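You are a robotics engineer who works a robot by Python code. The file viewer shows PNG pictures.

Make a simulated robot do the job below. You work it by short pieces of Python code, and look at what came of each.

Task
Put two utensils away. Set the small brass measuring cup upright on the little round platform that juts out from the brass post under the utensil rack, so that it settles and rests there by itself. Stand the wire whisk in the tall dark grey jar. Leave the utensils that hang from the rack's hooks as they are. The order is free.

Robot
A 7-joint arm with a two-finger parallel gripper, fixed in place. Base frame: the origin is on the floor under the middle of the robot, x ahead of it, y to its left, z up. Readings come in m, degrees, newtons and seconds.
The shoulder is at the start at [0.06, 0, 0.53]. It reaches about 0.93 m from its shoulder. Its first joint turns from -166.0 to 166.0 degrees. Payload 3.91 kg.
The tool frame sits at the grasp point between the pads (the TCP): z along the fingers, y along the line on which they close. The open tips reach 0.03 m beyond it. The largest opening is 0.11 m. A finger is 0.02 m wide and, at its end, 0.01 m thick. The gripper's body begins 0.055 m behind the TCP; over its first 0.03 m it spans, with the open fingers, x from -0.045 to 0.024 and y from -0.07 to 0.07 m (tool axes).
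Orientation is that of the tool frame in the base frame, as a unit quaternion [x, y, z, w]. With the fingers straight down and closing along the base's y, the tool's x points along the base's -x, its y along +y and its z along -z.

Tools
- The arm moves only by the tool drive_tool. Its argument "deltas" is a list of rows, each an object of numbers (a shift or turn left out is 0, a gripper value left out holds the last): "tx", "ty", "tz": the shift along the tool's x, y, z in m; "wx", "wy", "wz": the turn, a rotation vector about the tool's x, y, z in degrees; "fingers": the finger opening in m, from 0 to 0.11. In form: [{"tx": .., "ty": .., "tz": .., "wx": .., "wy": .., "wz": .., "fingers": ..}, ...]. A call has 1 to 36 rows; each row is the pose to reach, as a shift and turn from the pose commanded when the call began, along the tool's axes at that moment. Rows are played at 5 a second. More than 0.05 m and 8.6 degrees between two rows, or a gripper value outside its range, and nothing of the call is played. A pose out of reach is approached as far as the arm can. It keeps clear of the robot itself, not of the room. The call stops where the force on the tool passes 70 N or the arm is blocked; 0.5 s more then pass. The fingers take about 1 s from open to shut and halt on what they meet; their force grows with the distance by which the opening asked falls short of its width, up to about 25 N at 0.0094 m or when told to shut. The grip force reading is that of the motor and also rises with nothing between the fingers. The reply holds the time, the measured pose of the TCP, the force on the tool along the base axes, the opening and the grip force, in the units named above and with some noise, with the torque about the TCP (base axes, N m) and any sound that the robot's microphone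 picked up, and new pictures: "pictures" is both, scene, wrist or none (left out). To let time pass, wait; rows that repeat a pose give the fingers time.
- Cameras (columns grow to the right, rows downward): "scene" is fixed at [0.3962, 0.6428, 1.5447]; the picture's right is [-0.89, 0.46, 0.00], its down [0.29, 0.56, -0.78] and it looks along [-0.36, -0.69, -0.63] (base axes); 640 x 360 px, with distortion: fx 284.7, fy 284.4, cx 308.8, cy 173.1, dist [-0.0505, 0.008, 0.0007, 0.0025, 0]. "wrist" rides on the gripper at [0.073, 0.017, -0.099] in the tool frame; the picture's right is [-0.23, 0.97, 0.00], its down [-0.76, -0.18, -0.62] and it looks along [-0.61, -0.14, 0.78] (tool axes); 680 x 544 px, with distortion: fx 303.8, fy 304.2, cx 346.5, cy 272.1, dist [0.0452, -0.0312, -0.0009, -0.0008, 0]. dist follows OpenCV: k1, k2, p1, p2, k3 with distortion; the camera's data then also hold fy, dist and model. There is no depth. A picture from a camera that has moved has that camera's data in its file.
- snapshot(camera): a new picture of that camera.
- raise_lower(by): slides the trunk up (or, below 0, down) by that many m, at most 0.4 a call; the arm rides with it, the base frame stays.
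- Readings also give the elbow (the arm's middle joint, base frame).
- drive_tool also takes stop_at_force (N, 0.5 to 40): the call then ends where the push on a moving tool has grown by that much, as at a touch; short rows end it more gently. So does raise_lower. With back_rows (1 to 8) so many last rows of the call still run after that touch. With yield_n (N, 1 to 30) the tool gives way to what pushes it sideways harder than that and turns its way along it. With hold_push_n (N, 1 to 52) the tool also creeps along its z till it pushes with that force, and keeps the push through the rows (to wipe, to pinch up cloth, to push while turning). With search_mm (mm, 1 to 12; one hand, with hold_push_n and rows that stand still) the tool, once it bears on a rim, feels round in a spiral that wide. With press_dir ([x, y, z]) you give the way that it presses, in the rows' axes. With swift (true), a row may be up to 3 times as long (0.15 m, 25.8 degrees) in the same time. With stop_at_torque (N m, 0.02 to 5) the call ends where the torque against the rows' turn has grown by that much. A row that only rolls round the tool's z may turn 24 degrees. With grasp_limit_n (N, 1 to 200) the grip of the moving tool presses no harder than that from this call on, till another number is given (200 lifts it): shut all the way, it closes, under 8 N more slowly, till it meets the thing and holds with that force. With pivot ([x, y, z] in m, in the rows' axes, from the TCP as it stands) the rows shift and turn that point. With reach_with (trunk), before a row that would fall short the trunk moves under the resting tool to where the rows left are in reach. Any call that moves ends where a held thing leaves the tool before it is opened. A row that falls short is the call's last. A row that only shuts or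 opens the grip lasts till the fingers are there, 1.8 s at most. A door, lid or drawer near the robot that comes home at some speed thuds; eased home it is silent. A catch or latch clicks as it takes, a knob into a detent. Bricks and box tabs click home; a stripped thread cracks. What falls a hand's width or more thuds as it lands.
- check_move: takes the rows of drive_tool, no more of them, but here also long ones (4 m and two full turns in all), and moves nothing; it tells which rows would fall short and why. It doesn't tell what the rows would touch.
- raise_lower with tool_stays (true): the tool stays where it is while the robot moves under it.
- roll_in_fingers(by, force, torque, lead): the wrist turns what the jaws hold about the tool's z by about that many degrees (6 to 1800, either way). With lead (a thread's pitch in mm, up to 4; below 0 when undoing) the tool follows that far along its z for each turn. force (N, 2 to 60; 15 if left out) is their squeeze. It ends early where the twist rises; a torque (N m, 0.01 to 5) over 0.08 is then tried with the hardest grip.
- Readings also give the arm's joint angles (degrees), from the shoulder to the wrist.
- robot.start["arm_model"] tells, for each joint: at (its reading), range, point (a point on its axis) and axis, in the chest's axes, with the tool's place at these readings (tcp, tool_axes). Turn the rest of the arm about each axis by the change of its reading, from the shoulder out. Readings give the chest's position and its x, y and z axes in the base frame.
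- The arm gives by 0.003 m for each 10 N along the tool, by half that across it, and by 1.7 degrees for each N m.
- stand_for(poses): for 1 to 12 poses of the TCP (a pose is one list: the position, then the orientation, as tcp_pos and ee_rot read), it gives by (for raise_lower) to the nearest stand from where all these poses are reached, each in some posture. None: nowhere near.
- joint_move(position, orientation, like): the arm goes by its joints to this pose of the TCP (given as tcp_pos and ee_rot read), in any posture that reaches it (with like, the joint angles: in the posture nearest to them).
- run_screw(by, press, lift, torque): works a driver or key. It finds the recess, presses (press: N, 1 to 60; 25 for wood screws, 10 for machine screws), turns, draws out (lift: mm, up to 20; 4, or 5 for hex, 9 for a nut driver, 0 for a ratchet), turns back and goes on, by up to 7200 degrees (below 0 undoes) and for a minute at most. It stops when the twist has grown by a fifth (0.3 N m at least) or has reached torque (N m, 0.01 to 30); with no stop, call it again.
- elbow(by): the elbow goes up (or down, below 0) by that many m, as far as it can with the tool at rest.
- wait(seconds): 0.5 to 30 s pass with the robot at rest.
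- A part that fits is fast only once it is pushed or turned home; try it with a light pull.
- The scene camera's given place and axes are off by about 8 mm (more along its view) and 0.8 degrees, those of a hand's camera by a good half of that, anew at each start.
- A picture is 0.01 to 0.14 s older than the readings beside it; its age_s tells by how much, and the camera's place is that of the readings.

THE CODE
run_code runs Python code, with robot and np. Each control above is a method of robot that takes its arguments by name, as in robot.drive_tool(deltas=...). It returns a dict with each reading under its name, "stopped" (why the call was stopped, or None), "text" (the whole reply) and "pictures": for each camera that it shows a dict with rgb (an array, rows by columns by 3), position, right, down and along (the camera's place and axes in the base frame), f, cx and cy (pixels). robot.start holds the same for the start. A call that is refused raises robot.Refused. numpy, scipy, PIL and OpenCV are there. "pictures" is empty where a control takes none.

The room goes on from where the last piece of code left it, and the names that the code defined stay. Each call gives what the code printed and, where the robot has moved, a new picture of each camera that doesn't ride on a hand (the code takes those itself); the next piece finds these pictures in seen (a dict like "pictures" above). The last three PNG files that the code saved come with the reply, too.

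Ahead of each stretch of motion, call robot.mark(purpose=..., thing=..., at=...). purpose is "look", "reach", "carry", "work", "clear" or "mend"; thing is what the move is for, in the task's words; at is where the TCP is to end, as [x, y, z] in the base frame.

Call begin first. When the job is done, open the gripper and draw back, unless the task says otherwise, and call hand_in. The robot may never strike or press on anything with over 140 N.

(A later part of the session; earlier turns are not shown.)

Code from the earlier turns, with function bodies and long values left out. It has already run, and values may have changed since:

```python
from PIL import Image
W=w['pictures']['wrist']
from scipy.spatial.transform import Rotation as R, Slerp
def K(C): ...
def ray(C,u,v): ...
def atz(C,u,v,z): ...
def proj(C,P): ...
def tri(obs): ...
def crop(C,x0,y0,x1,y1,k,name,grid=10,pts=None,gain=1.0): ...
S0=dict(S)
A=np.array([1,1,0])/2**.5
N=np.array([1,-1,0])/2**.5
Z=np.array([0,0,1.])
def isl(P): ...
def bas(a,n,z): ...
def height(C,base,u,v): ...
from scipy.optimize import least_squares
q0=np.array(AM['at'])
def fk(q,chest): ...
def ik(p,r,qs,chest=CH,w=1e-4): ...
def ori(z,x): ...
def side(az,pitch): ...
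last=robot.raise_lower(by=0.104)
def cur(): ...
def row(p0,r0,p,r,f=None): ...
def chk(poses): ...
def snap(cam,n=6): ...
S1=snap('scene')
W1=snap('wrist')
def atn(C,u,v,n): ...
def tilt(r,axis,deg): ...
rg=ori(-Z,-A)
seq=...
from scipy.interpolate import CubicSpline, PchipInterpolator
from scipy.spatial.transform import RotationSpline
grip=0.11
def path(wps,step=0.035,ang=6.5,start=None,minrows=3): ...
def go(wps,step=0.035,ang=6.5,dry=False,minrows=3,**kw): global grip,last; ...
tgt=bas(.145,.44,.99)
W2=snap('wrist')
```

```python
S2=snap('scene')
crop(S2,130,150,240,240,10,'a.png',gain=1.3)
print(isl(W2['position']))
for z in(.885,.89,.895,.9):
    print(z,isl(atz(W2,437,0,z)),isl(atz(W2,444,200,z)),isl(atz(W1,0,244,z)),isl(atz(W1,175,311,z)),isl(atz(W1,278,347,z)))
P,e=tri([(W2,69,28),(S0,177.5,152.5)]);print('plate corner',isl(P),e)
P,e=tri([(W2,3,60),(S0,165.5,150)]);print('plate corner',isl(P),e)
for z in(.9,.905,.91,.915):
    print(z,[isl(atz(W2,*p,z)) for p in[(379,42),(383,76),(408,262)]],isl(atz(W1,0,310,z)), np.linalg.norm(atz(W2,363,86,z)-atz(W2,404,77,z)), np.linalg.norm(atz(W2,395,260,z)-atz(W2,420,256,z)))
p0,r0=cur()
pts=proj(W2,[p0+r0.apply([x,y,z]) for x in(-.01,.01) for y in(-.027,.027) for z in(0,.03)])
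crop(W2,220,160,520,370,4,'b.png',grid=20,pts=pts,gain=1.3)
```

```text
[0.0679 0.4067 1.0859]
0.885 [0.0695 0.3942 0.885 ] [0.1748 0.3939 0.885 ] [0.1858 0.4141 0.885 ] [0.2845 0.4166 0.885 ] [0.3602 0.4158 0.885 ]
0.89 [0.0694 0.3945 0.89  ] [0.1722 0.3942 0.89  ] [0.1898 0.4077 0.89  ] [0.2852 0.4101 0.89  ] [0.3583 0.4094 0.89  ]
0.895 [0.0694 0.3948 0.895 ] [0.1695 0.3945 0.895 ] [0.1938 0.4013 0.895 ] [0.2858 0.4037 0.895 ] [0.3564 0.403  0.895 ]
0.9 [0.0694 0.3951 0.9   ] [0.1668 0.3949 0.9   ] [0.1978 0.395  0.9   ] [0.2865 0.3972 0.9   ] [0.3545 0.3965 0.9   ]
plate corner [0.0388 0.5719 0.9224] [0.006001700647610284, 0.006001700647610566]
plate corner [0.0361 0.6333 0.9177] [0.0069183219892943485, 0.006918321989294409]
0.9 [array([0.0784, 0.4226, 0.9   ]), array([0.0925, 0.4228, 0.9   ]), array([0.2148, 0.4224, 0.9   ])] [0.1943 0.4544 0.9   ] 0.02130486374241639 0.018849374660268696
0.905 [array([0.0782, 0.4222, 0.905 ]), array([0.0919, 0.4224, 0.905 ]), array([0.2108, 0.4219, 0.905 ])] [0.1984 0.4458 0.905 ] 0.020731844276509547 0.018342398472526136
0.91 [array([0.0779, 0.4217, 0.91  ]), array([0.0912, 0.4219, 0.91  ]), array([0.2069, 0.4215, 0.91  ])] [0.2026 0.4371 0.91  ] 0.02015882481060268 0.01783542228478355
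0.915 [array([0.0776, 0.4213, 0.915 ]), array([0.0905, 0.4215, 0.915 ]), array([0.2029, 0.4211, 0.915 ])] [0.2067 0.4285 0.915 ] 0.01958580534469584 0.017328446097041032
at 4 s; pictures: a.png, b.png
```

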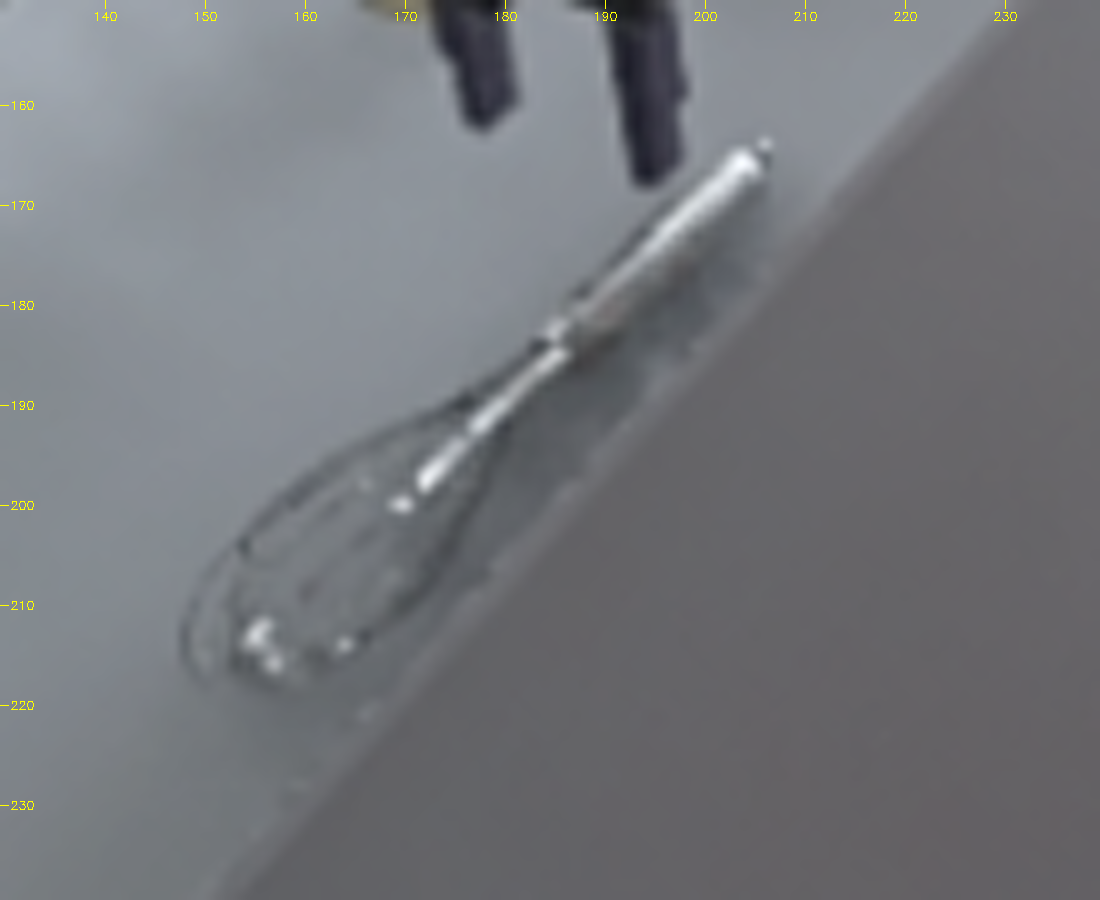

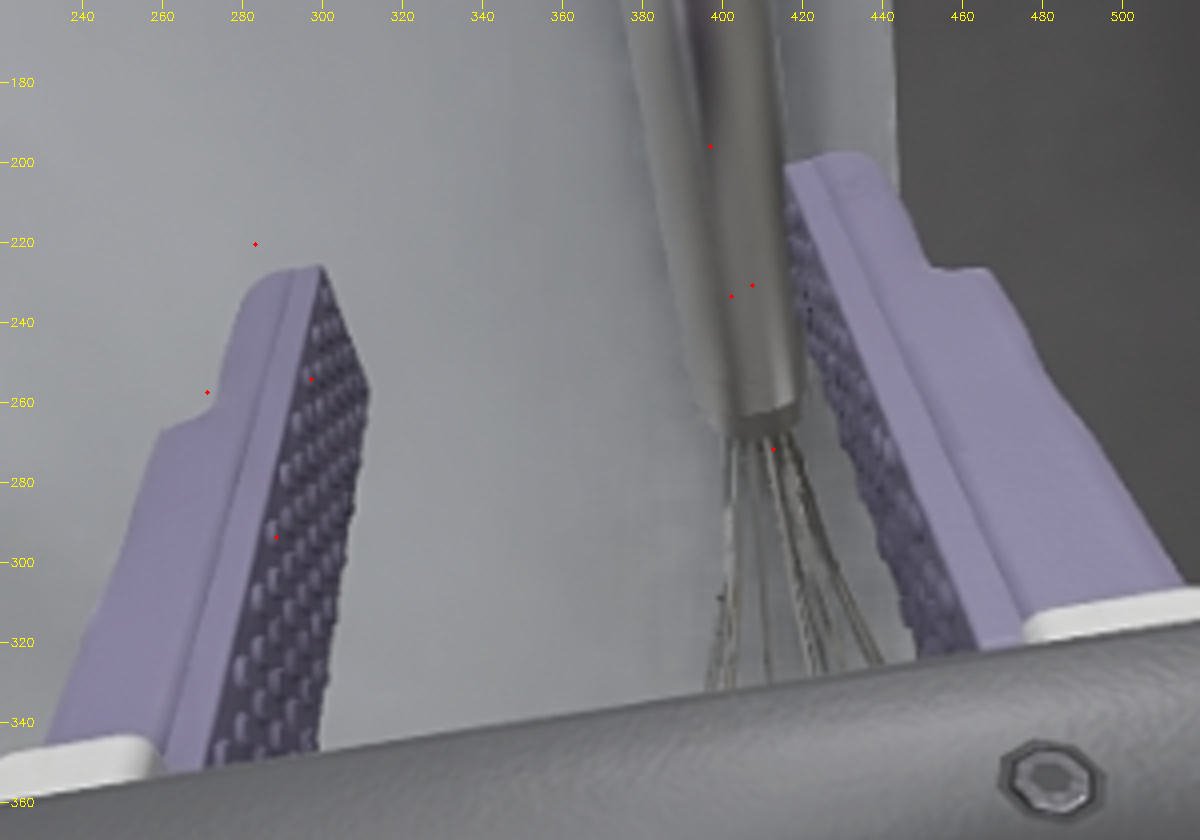

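```python
crop(W1,420,160,560,330,6,'a.png',grid=10,gain=1.5)
pts=proj(S2,[p0+r0.apply([x,y,.03]) for x in(-.01,.01) for y in(-.027,.027,-.037,.037)]+[fk(np.array(last['joint angles']),np.array(last['chest position']))[2][5]])
crop(S2,140,80,230,180,10,'b.png',gain=1.5,pts=pts)
ps,rs=np.array(robot.start['tcp_pos']),R.from_quat(robot.start['ee_rot'])
pts=proj(S0,[ps+rs.apply([x,y,.03]) for x in(-.01,.01) for y in(-.055,.055,-.065,.065)]+[fk(q0,np.array(robot.start['chest position']))[2][5]])
crop(S0,150,180,240,280,10,'c.png',gain=1.5,pts=pts)
```

```text
at 4 s; pictures: a.png, b.png, c.png
```

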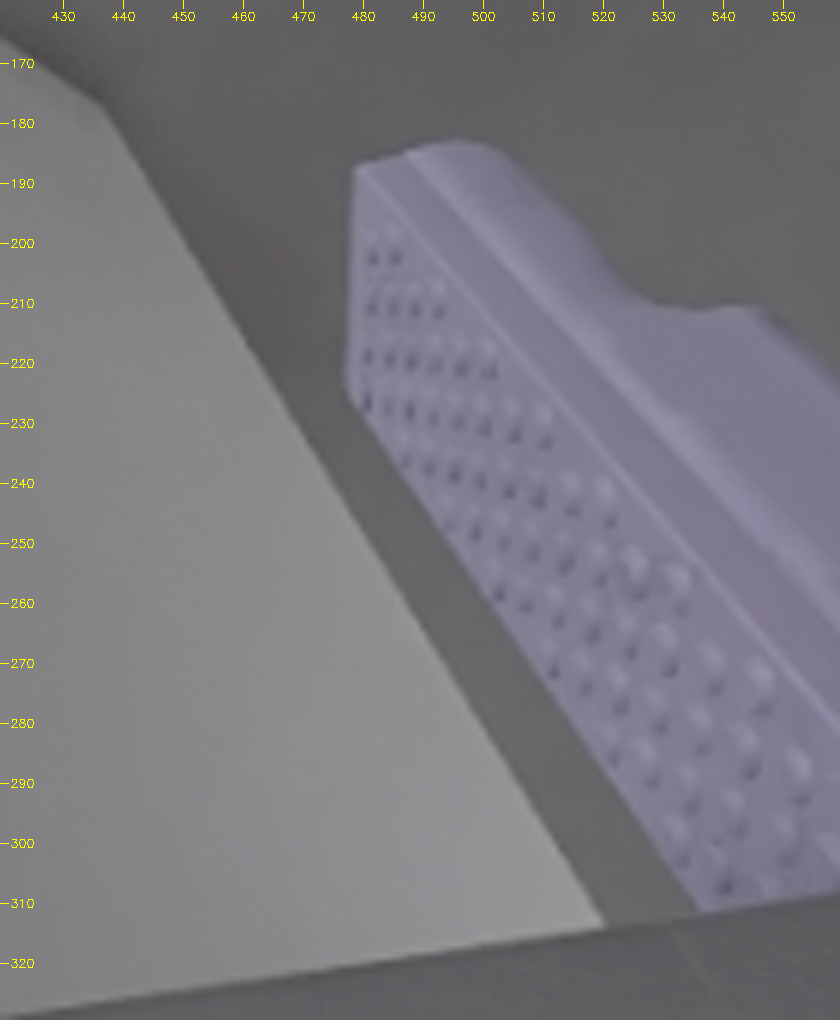

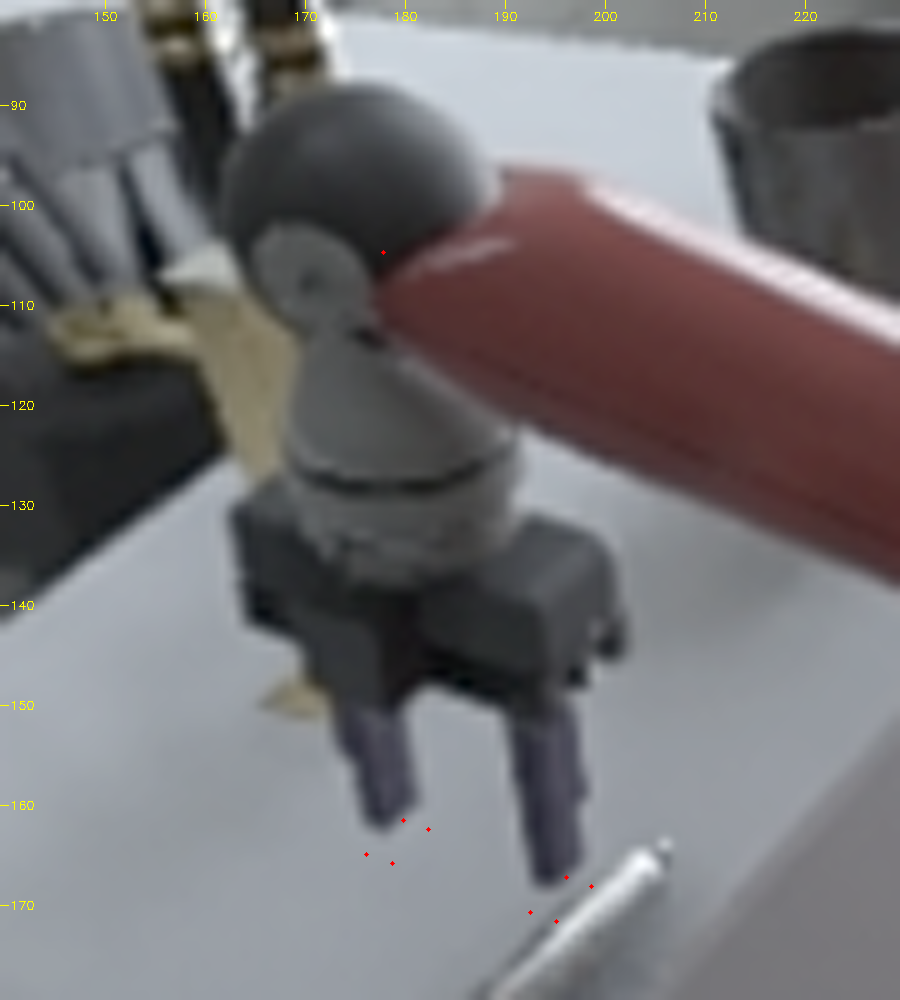

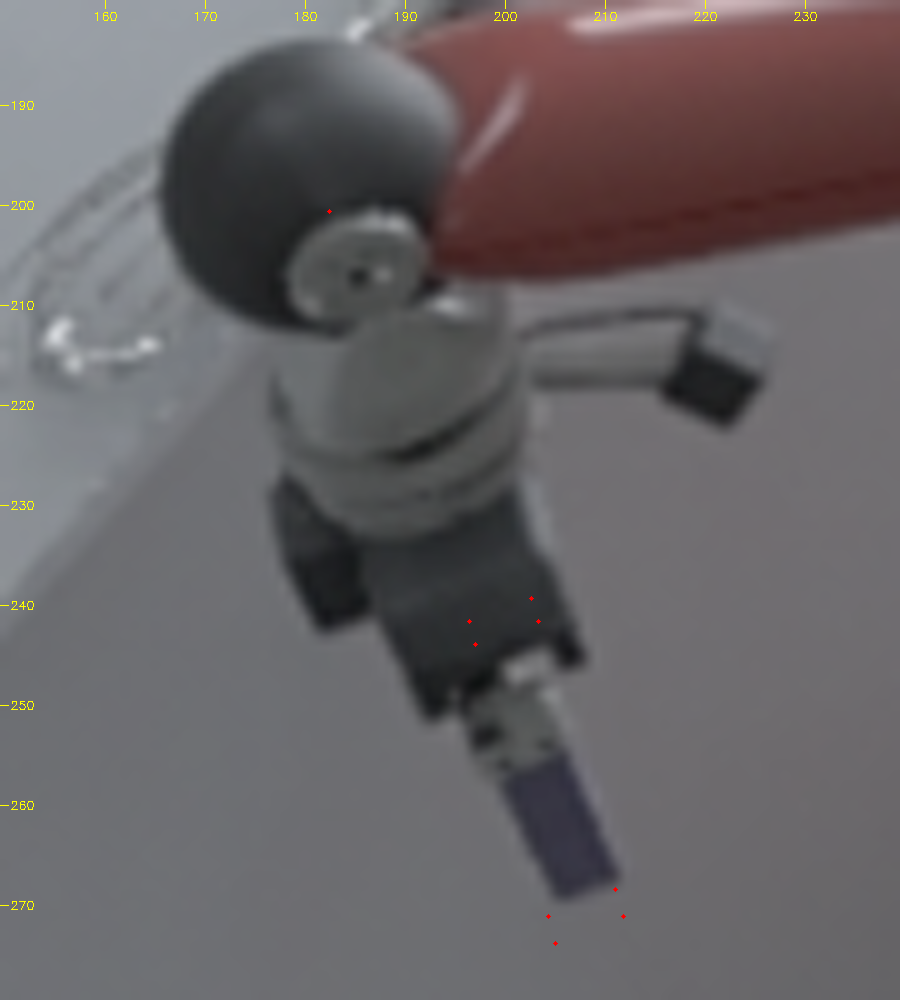

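```python
def M(C): return np.array([C['right'],C['down'],C['along']]).T
def corr(C,x):
    D=dict(C);m=M(C);D['position']=np.array(C['position'])+m@x[:3]
    m2=m@R.from_rotvec(x[3:6]).as_matrix();D['right'],D['down'],D['along']=m2.T
    return D
WT=dict(W2);WT['position']=r0.inv().apply(W2['position']-p0)
for k in('right','down','along'):WT[k]=r0.inv().apply(W2[k])
print(WT['position'],WT['right'],WT['along'],rs.inv().apply(W['position']-ps),rs.inv().apply(W['along']))
cams={'W':W,'W1':W1,'W2':W2,'WT':WT,'S':S0}
fing=[((1,-.055),(246,237)),((-1,-.055),(261.5,267)),((1,.055),(478.5,187)),((-1,.055),(477,225)),((1,-.0272),(299.5,225.5)),((-1,-.0272),(312,257)),((1,.0272),(416,201))]
known=[('S',ps+rs.apply([0,.064,.03]),(208.4,268.6),.7),('S',p0+r0.apply([-.01,-.032,.03]),(177.3,162.3),.7),('S',p0+r0.apply([-.01,.032,.03]),(194,168),.7)]
feats={'pl1':[('W2',69,28),('S',177.5,152.5)],'pl2':[('W2',3,60),('S',165.3,150)],'fc':[('W',444,189),('W1',437,177)],
 'hend':[('W2',383,74),('S',204,166)],'neck':[('W2',408,266),('S',185,184)]}
# lines along the counter edge: name -> observations
lines={'top':[('W2',437,0),('W2',444,200),('W1',0,244),('W1',175,311),('W1',278,347),('S',150,239.5),('S',229.5,150),('S',282,94)],
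 'floor':[('W',165,0),('W',444,189),('W1',180,0),('W1',437,177),('S',215.5,359),('S',285,219)]}
def BA(verbose=True):
    fn=list(feats);ln=list(lines);wn=[c for c in cams if c not in('S','WT')]
    x0=np.r_[np.zeros(12),.01,.03,0,np.ravel([[.4,.9] if l!='floor' else [.4,0] for l in ln]),np.ravel([tri([(cams[c],u,v) for c,u,v in feats[f]])[0] for f in fn]),np.zeros(6*len(wn))]
    o1=15+2*len(ln);o2=o1+3*len(fn)
    def cc(x):
        C={k:corr(v,x[6:12] if k=='S' else x[:6]) for k,v in cams.items()}
        for i,k in enumerate(wn):C[k]=corr(C[k],x[o2+6*i:o2+6*i+6])
        return C
    def res(x):
        C=cc(x)
        r=[x[:3]/.0045,x[3:6]/np.radians(.5),x[6:9]/np.array([.008,.008,.014]),x[9:12]/np.radians(.8),[(x[12]-.01)/.0007,(x[13]-.03)/.001,x[14]/.02]]
        r.append(x[o2:]/np.tile([.0005]*3+[.0015]*3,len(wn)))
        for (sx,y),uv in fing:r.append((proj(C['WT'],[sx*x[12],y,x[13]])[0]-uv)/1.)
        for c,P,uv,s in known:r.append((proj(C[c],P)[0]-uv)/s)
        dirn=A*np.cos(x[14])+N*np.sin(x[14])
        for i,l in enumerate(ln):
            Q=bas(0,x[15+2*i],x[16+2*i])
            if l=='floor':r.append([Q[2]/.003])
            for c,u,v in lines[l]:
                o,d=ray(C[c],u,v);nn=np.cross(Q-o,dirn);nn/=np.linalg.norm(nn);r.append([d@nn*300/1.])
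        for i,f in enumerate(fn):
            P=x[o1+3*i:o1+3*i+3]
            if f=='fc':r.append([P[2]/.003])
            for c,u,v in feats[f]:r.append((proj(C[c],P)[0]-(u,v))/(.7 if c=='S' else 1.))
        return np.concatenate(r)
    s=least_squares(res,x0,loss='soft_l1',f_scale=2,x_scale=.01);x=s.x;C=cc(x)
    sd=np.sqrt(np.diag(np.linalg.inv(s.jac.T@s.jac)))
    F={f:x[o1+3*i:o1+3*i+3] for i,f in enumerate(fn)}
    if verbose:
        print('wrist',x[:3],np.degrees(x[3:6]),'scene',x[6:9],np.degrees(x[9:12]),x[12:15],'rms',np.sqrt(np.mean(s.fun**2)),'max',abs(s.fun).max())
        for i,l in enumerate(ln):print(l,x[15+2*i:17+2*i],sd[15+2*i:17+2*i])
        for i,f in enumerate(fn):print(f,isl(F[f]),sd[o1+3*i:o1+3*i+3],[np.round(np.linalg.norm(proj(C[c],F[f])[0]-(u,v)),1) for c,u,v in feats[f]])
    return x,C,F
X,C,F=BA()
for z in(.91,.92,.93): print(z,[isl(atz(C['W2'],*p,z)) for p in[(379,42),(383,76),(408,262)]],isl(atz(C['S'],152,217,z)),isl(atz(C['S'],151,205.5,z)),isl(atz(C['S'],170,210,z)))
```

```text
[ 0.0722  0.0182 -0.0981] [-0.2281  0.9736 -0.0002] [-0.6065 -0.1419  0.7823] [ 0.073   0.0172 -0.0978] [-0.6063 -0.1437  0.7823]
wrist [-0.0075 -0.0006 -0.0008] [ 0.4132 -0.0696 -0.0446] scene [0.002  0.0032 0.0013] [-0.5194 -0.1242  0.1423] [ 0.0096  0.03   -0.0015] rms 0.3372274616240704 max 1.677522774772986
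top [0.4019 0.8973] [0.001  0.0016]
floor [ 0.4004 -0.0001] [0.0055 0.003 ]
pl1 [0.03   0.5921 0.9016] [0.0029 0.0047 0.0053] [np.float64(0.0), np.float64(0.1)]
pl2 [0.0292 0.6525 0.9009] [0.0036 0.0054 0.0049] [np.float64(0.0), np.float64(0.0)]
fc [0.7654 0.3992 0.    ] [0.0074 0.0067 0.003 ] [np.float64(0.1), np.float64(0.1)]
hend [0.086  0.4285 0.9141] [0.0009 0.0008 0.0034] [np.float64(0.0), np.float64(0.0)]
neck [0.1971 0.4279 0.9221] [0.0015 0.0014 0.0023] [np.float64(0.1), np.float64(0.3)]
0.91 [array([0.0739, 0.4288, 0.91  ]), array([0.0873, 0.429 , 0.91  ]), array([0.2031, 0.4286, 0.91  ])] [0.3433 0.4425 0.91  ] [0.3052 0.4794 0.91  ] [0.3024 0.4086 0.91  ]
0.92 [array([0.0734, 0.4279, 0.92  ]), array([0.0861, 0.4281, 0.92  ]), array([0.1953, 0.4278, 0.92  ])] [0.3496 0.4327 0.92  ] [0.312 0.469 0.92 ] [0.3093 0.3994 0.92  ]
0.93 [array([0.0729, 0.4271, 0.93  ]), array([0.0848, 0.4273, 0.93  ]), array([0.1875, 0.427 , 0.93  ])] [0.3558 0.4229 0.93  ] [0.3188 0.4586 0.93  ] [0.3161 0.3901 0.93  ]
at 4 s; pictures: none, as the robot has not moved
```

```python
tgt=bas(.157,.428,.9325)
robot.mark(purpose='reach',thing='wire whisk',at=list(tgt))
go([(bas(.155,.429,.962),tilt(rg,A,-2)),(tgt,rg)],step=.018,ang=4)
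W3=snap('wrist');S3=snap('scene');p3,r3=cur()
Image.fromarray(W3['rgb']).resize((1360,1088),Image.BICUBIC).save('a.png')
```

```text
t: 6.5
tcp_pos: [0.4157, -0.1894, 0.932]
ee_rot: [-0.381, 0.924, 0.0, -0.003]
wrist_force: [-0.8, 0.6, -0.2]
moment: [-0.05, -0.03, -0.02]
finger_gap: 0.0541
grasp_force: 0.2
joint angles: [26.5, 6.8, -1.7, 66.6, 0.0, 106.9, -73.0]
elbow: [0.1327, -0.035, 1.0012]
joints allow a turn about the tool's z of: [250.0, -100.0]
trunk travel left (down, up): [-0.189, 0.001]
chest position: [0.0011, 0.0002, 0.6334]
chest axes: [[1.0, 0.0, -0.0013], [0.0, 1.0, -0.0002], [0.0013, 0.0002, 1.0]]
isl tcp [0.16   0.4279 0.932 ] elbow [0.0691 0.1186 1.0012]
at 7 s; pictures: scene, a.png
```

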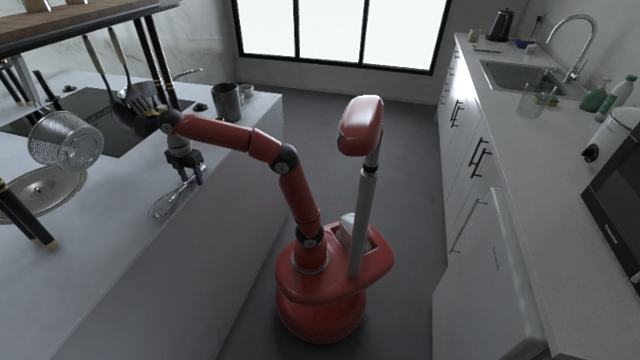

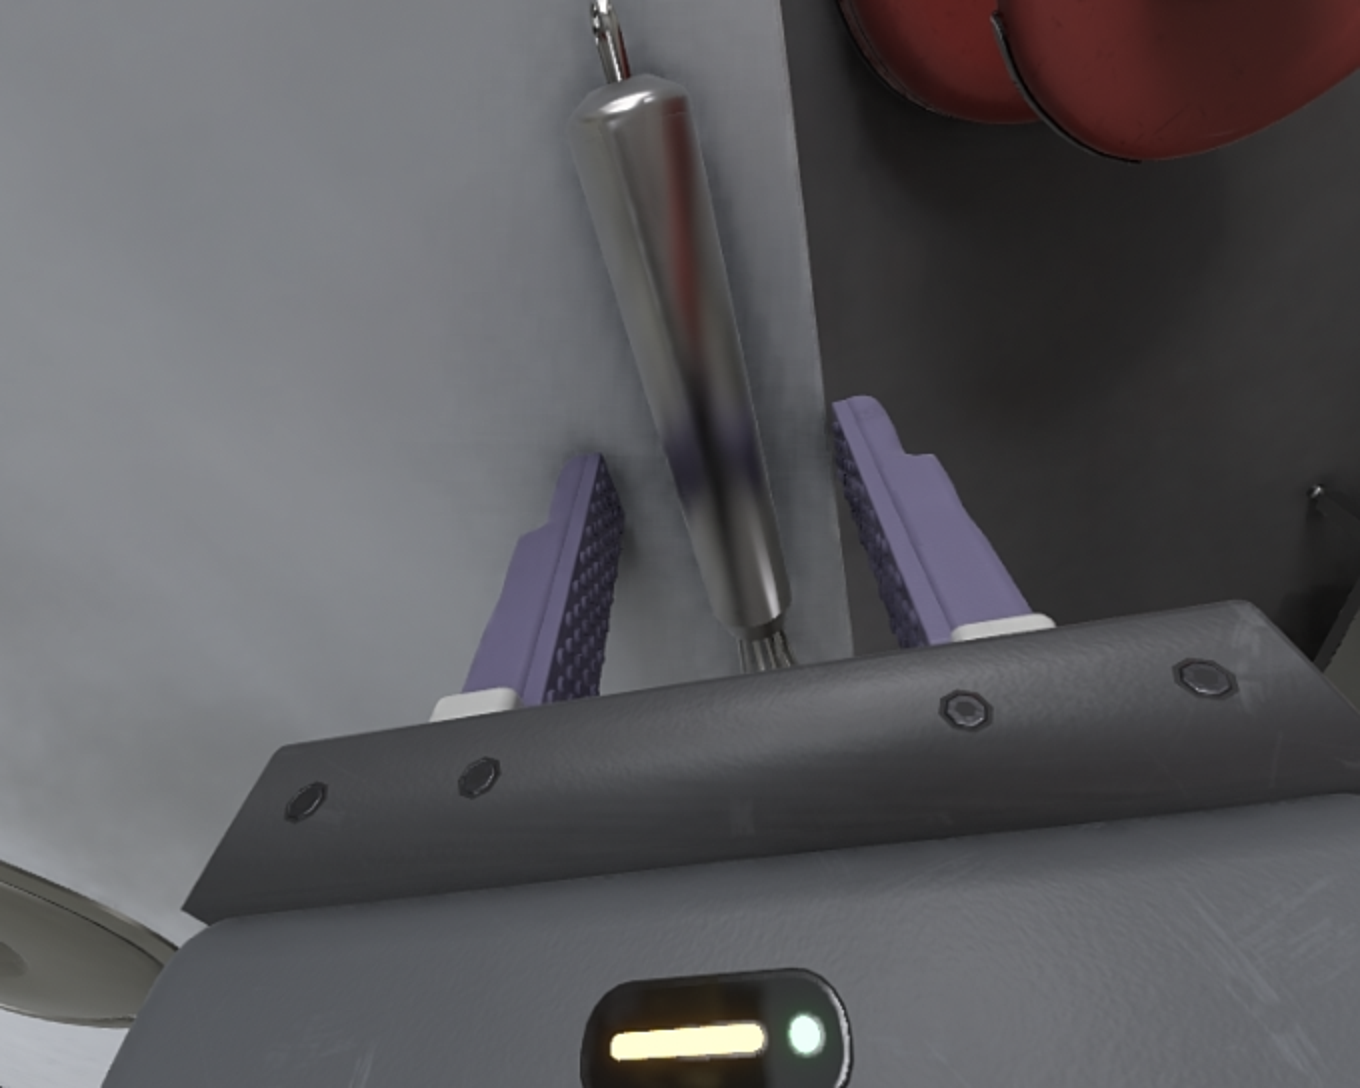

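```python
last=robot.drive_tool(deltas=[{'fingers':0.0}]);grip=0.0;print(last['text'])
W4=snap('wrist');Image.fromarray(W4['rgb']).save('a.png')
cams['W3']=W3;feats['hend'].append(('W3',313,47));feats['neck'].append(('W3',378,311));lines['top']+=[('W3',390,0),('W3',426,325)]
X,C,F=BA();SC=C['S'];zt=.898
for nm,b,t in [('cup',(221.3,132),(219,118.5)),('jar',(229.3,117.3),(224.3,87)),('post',(175.5,148),(161.5,106)),('leg',(185,136),(148,15))]:
    B=atz(SC,*b,zt);P=height(SC,B,*t);print(nm,isl(B),isl(P))
for nm,p in [('strainer',(82,151)),('strainer rim',(50,130)),('lid',(37,193)),('spoon',(122,115)),('spat',(140,105)),('shelf',(180,3)),('shelf',(0,50))]:
    print(nm,[isl(atn(SC,*p,n)) for n in(.55,.6,.68)])
print('strainer',isl(tri([(SC,82,151),(C['W2'],75,510)])[0]),'lid',isl(tri([(SC,37,189),(C['W2'],68,374)])[0]))
crop(S0,200,70,260,140,14,'b.png',grid=5,gain=1.6)
```

```text
t: 7.3
tcp_pos: [0.4132, -0.1887, 0.9318]
ee_rot: [-0.381, 0.924, 0.001, -0.004]
wrist_force: [0.8, 0.6, -0.2]
mean force: [0.16, -0.07, 0.08]
moment: [0.02, -0.01, 0.01]
finger_gap: 0.0194
grasp_force: 25.1
joint angles: [26.6, 6.7, -1.8, 66.7, 0.0, 107.0, -73.1]
elbow: [0.133, -0.0369, 1.0003]
joints allow a turn about the tool's z of: [250.0, -100.0]
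trunk travel left (down, up): [-0.189, 0.001]
chest position: [0.0011, 0.0002, 0.6334]
chest axes: [[1.0, 0.0, -0.0013], [0.0, 1.0, -0.0002], [0.0013, 0.0002, 1.0]]
wrist [-0.008   0.0001 -0.0011] [ 0.6229  0.0935 -0.0384] scene [0.001  0.0029 0.0004] [-0.5116 -0.0391  0.0466] [ 0.0096  0.0296 -0.0023] rms 0.413359108772384 max 1.7834696234222454
top [0.4016 0.8977] [0.0009 0.0015]
floor [ 0.3972 -0.0001] [0.0053 0.003 ]
pl1 [0.0293 0.5926 0.9006] [0.0029 0.0046 0.0053] [np.float64(0.0), np.float64(0.0)]
pl2 [0.0287 0.653  0.9   ] [0.0036 0.0053 0.0049] [np.float64(0.0), np.float64(0.0)]
fc [0.7655 0.3949 0.    ] [0.007  0.0062 0.003 ] [np.float64(0.1), np.float64(0.1)]
hend [0.0855 0.428  0.9136] [0.0006 0.0006 0.0032] [np.float64(0.3), np.float64(0.2), np.float64(0.2)]
neck [0.197  0.4272 0.9199] [0.0015 0.0013 0.0021] [np.float64(1.5), np.float64(0.3), np.float64(1.0)]
cup [-0.1613  0.5093  0.898 ] [-0.163   0.5071  0.9636]
jar [-0.2892  0.5435  0.898 ] [-0.2912  0.5407  1.047 ]
post [0.0022 0.6242 0.898 ] [0.0006 0.6228 1.0832]
leg [-0.0866  0.6437  0.898 ] [-0.0869  0.6434  1.3683]
strainer [array([0.3626, 0.55  , 1.1415]), array([0.3369, 0.6   , 1.1139]), array([0.2957, 0.68  , 1.0697])]
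strainer rim [array([0.4002, 0.55  , 1.2253]), array([0.377 , 0.6   , 1.2035]), array([0.34  , 0.68  , 1.1686])]
lid [array([0.4976, 0.55  , 1.1162]), array([0.4812, 0.6   , 1.0868]), array([0.4549, 0.68  , 1.0399])]
spoon [array([0.2154, 0.55  , 1.1677]), array([0.1795, 0.6   , 1.1419]), array([0.1222, 0.68  , 1.1006])]
spat [array([0.1455, 0.55  , 1.1656]), array([0.1049, 0.6   , 1.1397]), array([0.0398, 0.68  , 1.0982])]
shelf [array([-0.1442,  0.55  ,  1.3968]), array([-0.2048,  0.6   ,  1.3868]), array([-0.3018,  0.68  ,  1.3707])]
shelf [array([0.3995, 0.55  , 1.402 ]), array([0.3763, 0.6   , 1.3923]), array([0.3392, 0.68  , 1.3769])]
strainer [0.2934 0.6854 1.0633] lid [0.3622 0.9389 0.9018]
at 7 s; pictures: scene, a.png, b.png
```

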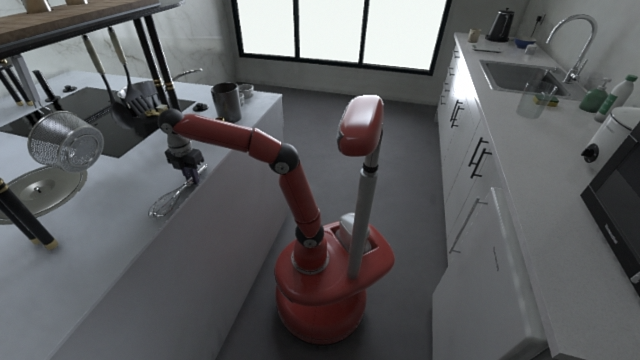

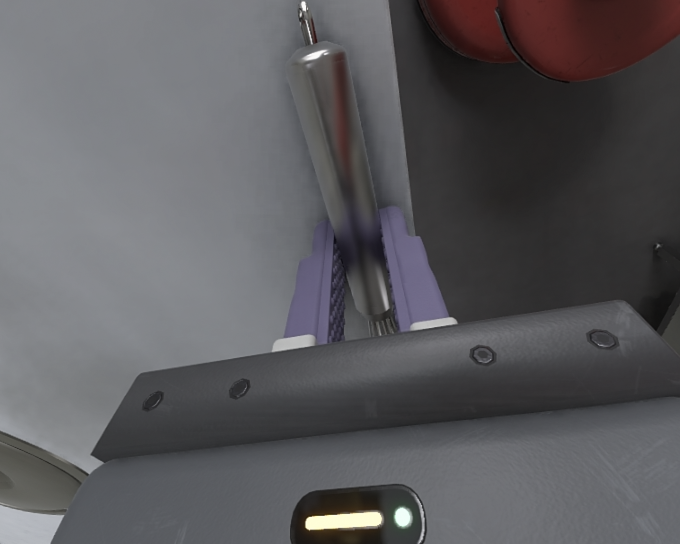

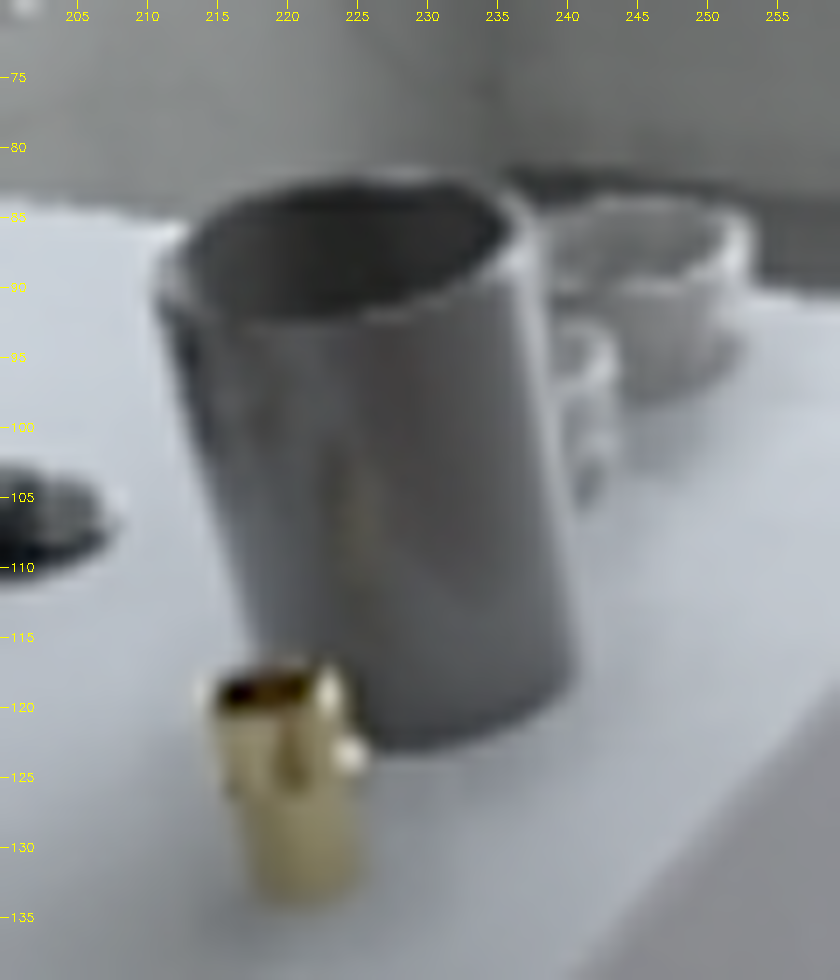

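```python
pg,rgm=cur()
TIP=rgm.inv().apply(bas(.355,.427,.935)-pg);END=rgm.inv().apply(bas(.073,.427,.908)-pg);print(TIP,END)
rj=side(-78,-8)
sl=Slerp([0,1],R.concatenate([rg,rj]))
def show(wps,**k):
    for p,r,f in path(wps,**k): print(isl(p).round(3),'tip',isl(p+r.apply(TIP)).round(3),'wrist',isl(p+r.apply([0,0,-.205])).round(3),'z',isl(r.apply([0,0,1])).round(2),'x',isl(r.apply([1,0,0])).round(2))
rm=side(-58,15)*R.from_rotvec([0,0,np.radians(15)])
print(isl(rm.apply([1,0,0])))
wps=[(bas(.155,.428,.985),tilt(rg,A,-8)),(bas(.08,.435,1.10),sl(.42)),(bas(-.06,.46,1.22),rm)]
show(wps)
go(wps,dry=True)
chk([(w[0],w[1]) for w in wps]+[(bas(-.27,.52,1.27),rj),(bas(-.28,.53,1.11),rj)])
```

```text
[-0.1962 -0.0007 -0.0045] [ 0.0856 -0.0018  0.0244]
[-0.3084  0.1854  0.933 ]
[0.158 0.426 0.948] tip [0.354 0.427 0.952] wrist [0.159 0.419 1.153] z [-0.    0.04 -1.  ] x [-1. -0.  0.]
[0.156 0.427 0.975] tip [0.352 0.428 0.98 ] wrist [0.156 0.405 1.178] z [ 0.    0.11 -0.99] x [-1. -0. -0.]
[0.152 0.429 0.998] tip [0.349 0.428 1.   ] wrist [0.156 0.392 1.2  ] z [-0.02  0.18 -0.98] x [-1.    0.01  0.02]
[0.146 0.43  1.018] tip [0.342 0.425 1.008] wrist [0.16  0.382 1.217] z [-0.07  0.23 -0.97] x [-1.    0.02  0.08]
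[0.136 0.431 1.035] tip [0.331 0.422 1.007] wrist [0.167 0.376 1.23 ] z [-0.15  0.26 -0.95] x [-0.99  0.04  0.16]
[0.125 0.431 1.05 ] tip [0.315 0.418 1.001] wrist [0.175 0.372 1.24 ] z [-0.24  0.29 -0.93] x [-0.96  0.06  0.27]
[0.113 0.432 1.065] tip [0.295 0.413 0.993] wrist [0.183 0.367 1.246] z [-0.34  0.32 -0.89] x [-0.92  0.09  0.39]
[0.1   0.433 1.078] tip [0.271 0.408 0.985] wrist [0.188 0.362 1.249] z [-0.43  0.35 -0.83] x [-0.86  0.12  0.5 ]
[0.087 0.434 1.092] tip [0.245 0.403 0.98 ] wrist [0.19  0.355 1.251] z [-0.5   0.39 -0.77] x [-0.79  0.15  0.59]
[0.074 0.436 1.107] tip [0.219 0.4   0.979] wrist [0.187 0.346 1.253] z [-0.55  0.44 -0.71] x [-0.72  0.18  0.67]
[0.061 0.438 1.122] tip [0.193 0.397 0.982] wrist [0.177 0.335 1.255] z [-0.57  0.5  -0.65] x [-0.66  0.2   0.73]
[0.046 0.44  1.136] tip [0.167 0.396 0.988] wrist [0.162 0.322 1.258] z [-0.56  0.57 -0.6 ] x [-0.6   0.21  0.77]
[0.031 0.442 1.15 ] tip [0.142 0.396 0.995] wrist [0.141 0.31  1.262] z [-0.53  0.65 -0.54] x [-0.55  0.22  0.81]
[0.015 0.445 1.164] tip [0.117 0.398 1.003] wrist [0.116 0.298 1.265] z [-0.49  0.72 -0.49] x [-0.5   0.23  0.83]
[-0.001  0.448  1.178] tip [0.092 0.401 1.011] wrist [0.088 0.287 1.268] z [-0.43  0.79 -0.44] x [-0.46  0.23  0.86]
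[-0.019  0.452  1.191] tip [0.065 0.405 1.02 ] wrist [0.057 0.278 1.27 ] z [-0.37  0.84 -0.39] x [-0.42  0.22  0.88]
[-0.037  0.455  1.204] tip [0.038 0.41  1.028] wrist [0.025 0.272 1.272] z [-0.3   0.89 -0.33] x [-0.37  0.21  0.9 ]
[-0.051  0.458  1.214] tip [0.016 0.416 1.035] wrist [-0.001  0.268  1.273] z [-0.25  0.93 -0.28] x [-0.33  0.2   0.92]
[-0.06  0.46  1.22] tip [0.002 0.42  1.038] wrist [-0.015  0.267  1.273] z [-0.22  0.94 -0.26] x [-0.31  0.19  0.93]
19 every row is in reach
every row is in reach
at 7 s; pictures: scene
```

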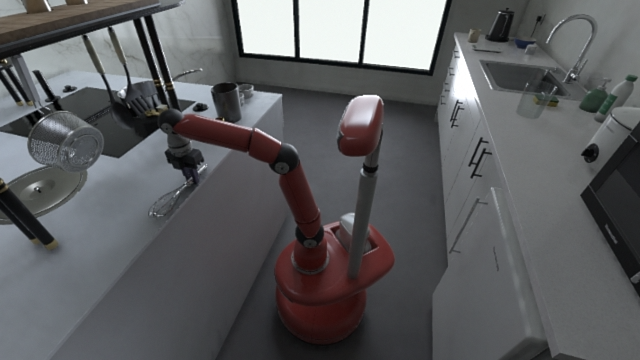

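```python
robot.mark(purpose='carry',thing='wire whisk',at=list(bas(-.28,.53,1.11)))
wps=[(bas(.155,.428,.985),tilt(rg,A,-8)),(bas(.07,.44,1.11),Slerp([0,1],R.concatenate([tilt(rg,A,-8),rm]))(.45)),(bas(-.06,.46,1.22),rm)]
go(wps)
W5=snap('wrist');S5=snap('scene');p5,r5=cur()
Image.fromarray(W5['rgb']).resize((1360,1088),Image.BICUBIC).save('a.png')
crop(S5,120,0,300,160,6,'b.png',pts=proj(SC,[p5+r5.apply(TIP),p5+r5.apply(END)]),gain=1.3)
```

```text
t: 11.4
tcp_pos: [0.2807, -0.3696, 1.2181]
ee_rot: [0.636, -0.473, 0.568, 0.222]
wrist_force: [-0.5, -0.2, -0.3]
moment: [0.01, 0.01, 0.01]
finger_gap: 0.0194
grasp_force: 24.3
joint angles: [34.7, -5.9, -19.9, 53.3, -4.5, 57.1, -163.3]
elbow: [0.0515, -0.0093, 1.0149]
joints allow a turn about the tool's z of: [340.0, -10.0]
trunk travel left (down, up): [-0.189, 0.001]
chest position: [0.0004, 0.0001, 0.6334]
chest axes: [[1.0, 0.0, -0.0001], [0.0, 1.0, 0.0], [0.0001, 0.0, 1.0]]
isl tcp [-0.0629  0.4598  1.2181] elbow [0.0298 0.043  1.0149]
at 11 s; pictures: scene, a.png, b.png
```

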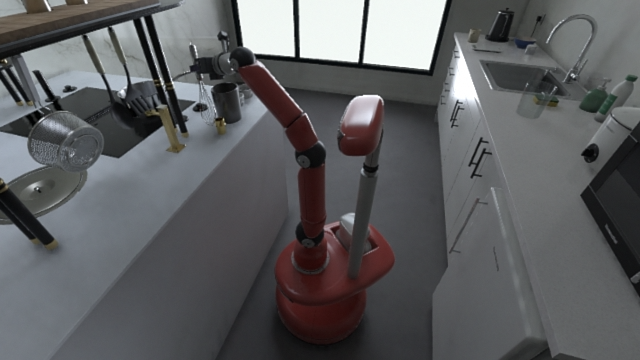

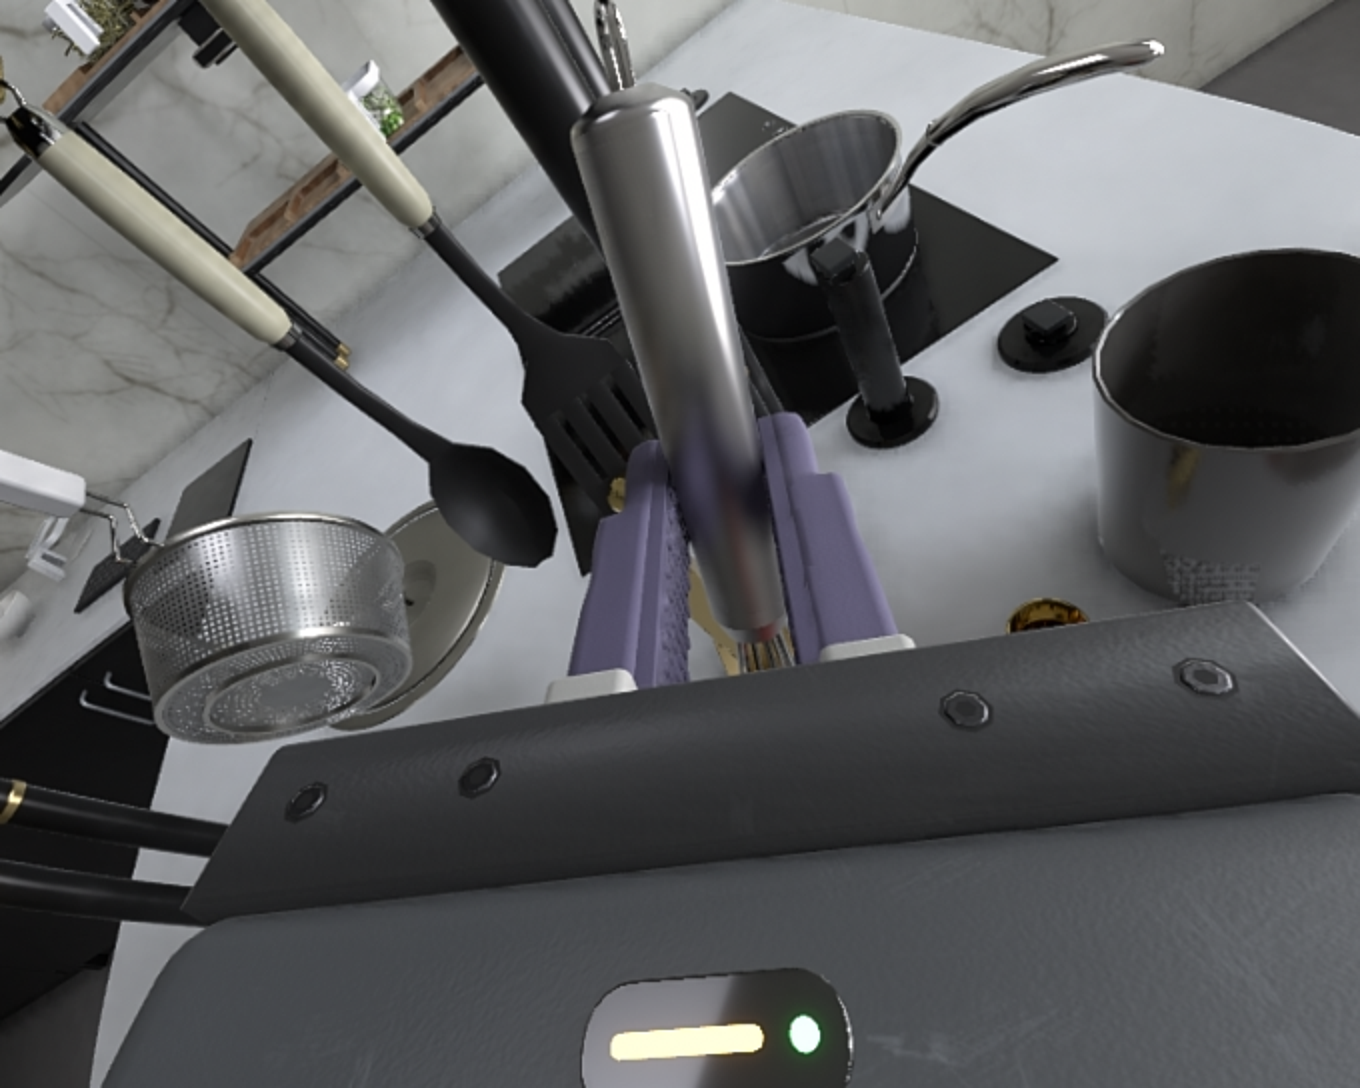

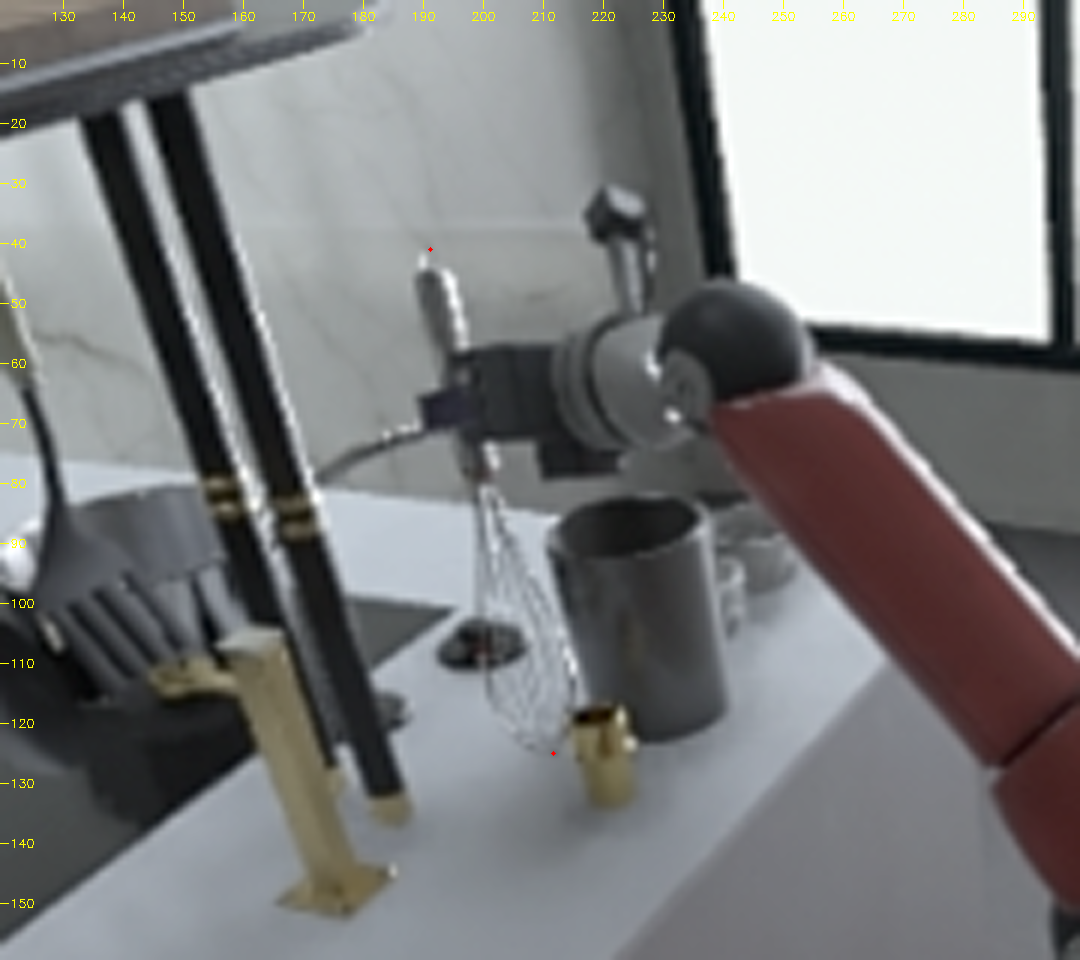

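```python
cams['W5']=W5
feats.update({'hob':[('W5',528.5,129.3),('S',195.5,101)],'pan':[('W5',577,24),('S',200.6,69)],'spoon':[('W5',142,167.5),('S',102.3,73.5)],'spat':[('W5',211,109.5),('S',124,63)],'hob2':[('W5',291,287),('S',118.5,157.3)]})
known.append(('S',p5+r5.apply([0,-.017,.03]),(190,68.6),.8))
X,C,F=BA();SC=C['S']
def circ(c,r,n=48):
    t=np.linspace(0,2*np.pi,n,endpoint=False);return c+r*np.c_[np.cos(t),np.sin(t),0*t]
def fitc(obs,c0,r_):
    def f(x):
        o=[]
        for cam,pts in obs:
            pp=proj(cam,circ(x[:3],x[3],3000))
            o+=[np.min(np.linalg.norm(pp-p,axis=1)) for p in pts]
        return o
    s=least_squares(f,np.r_[c0,r_],x_scale=.01,diff_step=1e-4);print('circle',isl(s.x[:3]),s.x[3],np.round(s.fun,1));return s.x[:3],s.x[3]
JC,JR=fitc([(C['W5'],[(547,182),(560,154),(600,130),(650,123.5),(560,206),(600,222.5),(640,225),(675,219)]),(SC,[(210.7,89.3),(228,81.6),(237.6,86),(220,92.8),(231,90.9),(217,83.6)])],bas(-.29,.54,1.047),.053)
crop(W5,480,100,680,330,5,'a.png',grid=20,pts=np.r_[proj(C['W5'],circ(JC,JR)),proj(C['W5'],circ(np.r_[JC[:2],zt],JR))],gain=2.2)
crop(S0,200,70,260,140,14,'b.png',grid=5,gain=1.6,pts=np.r_[proj(SC,circ(JC,JR)),proj(SC,circ(np.r_[JC[:2],zt],JR))])
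print('platform edge',[isl(atz(C['W5'],304,247,z)) for z in(1.04,1.06,1.08)],[isl(atz(SC,149,113,z)) for z in(1.04,1.06,1.08)])
```

```text
wrist [-0.008  -0.0003 -0.0012] [ 0.4312  0.0911 -0.0589] scene [ 0.0047  0.0032 -0.0012] [-0.5742 -0.1688  0.3201] [ 0.0096  0.0296 -0.0019] rms 0.39211083921597806 max 1.7774580870569257
top [0.4016 0.8979] [0.0008 0.0015]
floor [ 0.3997 -0.    ] [0.0046 0.003 ]
pl1 [0.0299 0.5907 0.9026] [0.0027 0.0043 0.005 ] [np.float64(0.0), np.float64(0.1)]
pl2 [0.0293 0.6509 0.9017] [0.0034 0.0051 0.0046] [np.float64(0.1), np.float64(0.2)]
fc [0.7674 0.3975 0.    ] [0.0059 0.0057 0.003 ] [np.float64(0.1), np.float64(0.1)]
hend [0.0855 0.428  0.9141] [0.0006 0.0006 0.0031] [np.float64(0.4), np.float64(0.0), np.float64(0.2)]
neck [0.1967 0.4272 0.9204] [0.0015 0.0013 0.002 ] [np.float64(1.6), np.float64(0.4), np.float64(1.0)]
hob [-0.3931  0.8043  0.9014] [0.0031 0.0172 0.0115] [np.float64(0.1), np.float64(0.1)]
pan [-0.4071  0.7329  1.0707] [0.0023 0.0253 0.0116] [np.float64(0.2), np.float64(0.3)]
spoon [0.0889 0.7293 1.2307] [0.003  0.0024 0.0017] [np.float64(0.2), np.float64(0.3)]
spat [-0.0053  0.7304  1.2326] [0.0031 0.003  0.0016] [np.float64(0.1), np.float64(0.1)]
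hob2 [0.1237 0.804  0.9009] [0.0038 0.0044 0.0044] [np.float64(0.1), np.float64(0.1)]
circle [-0.2851  0.5375  1.0508] 0.05940346661524038 [0.  0.1 0.7 0.6 0.1 0.3 0.1 0.3 0.8 0.2 0.3 0.2 0.1 0.3]
platform edge [array([0.0204, 0.7137, 1.04  ]), array([0.0135, 0.6889, 1.06  ]), array([0.0065, 0.6641, 1.08  ])] [array([-0.009,  0.707,  1.04 ]), array([0.0206, 0.6717, 1.06  ]), array([0.0503, 0.6365, 1.08  ])]
at 11 s; pictures: a.png, b.png
```

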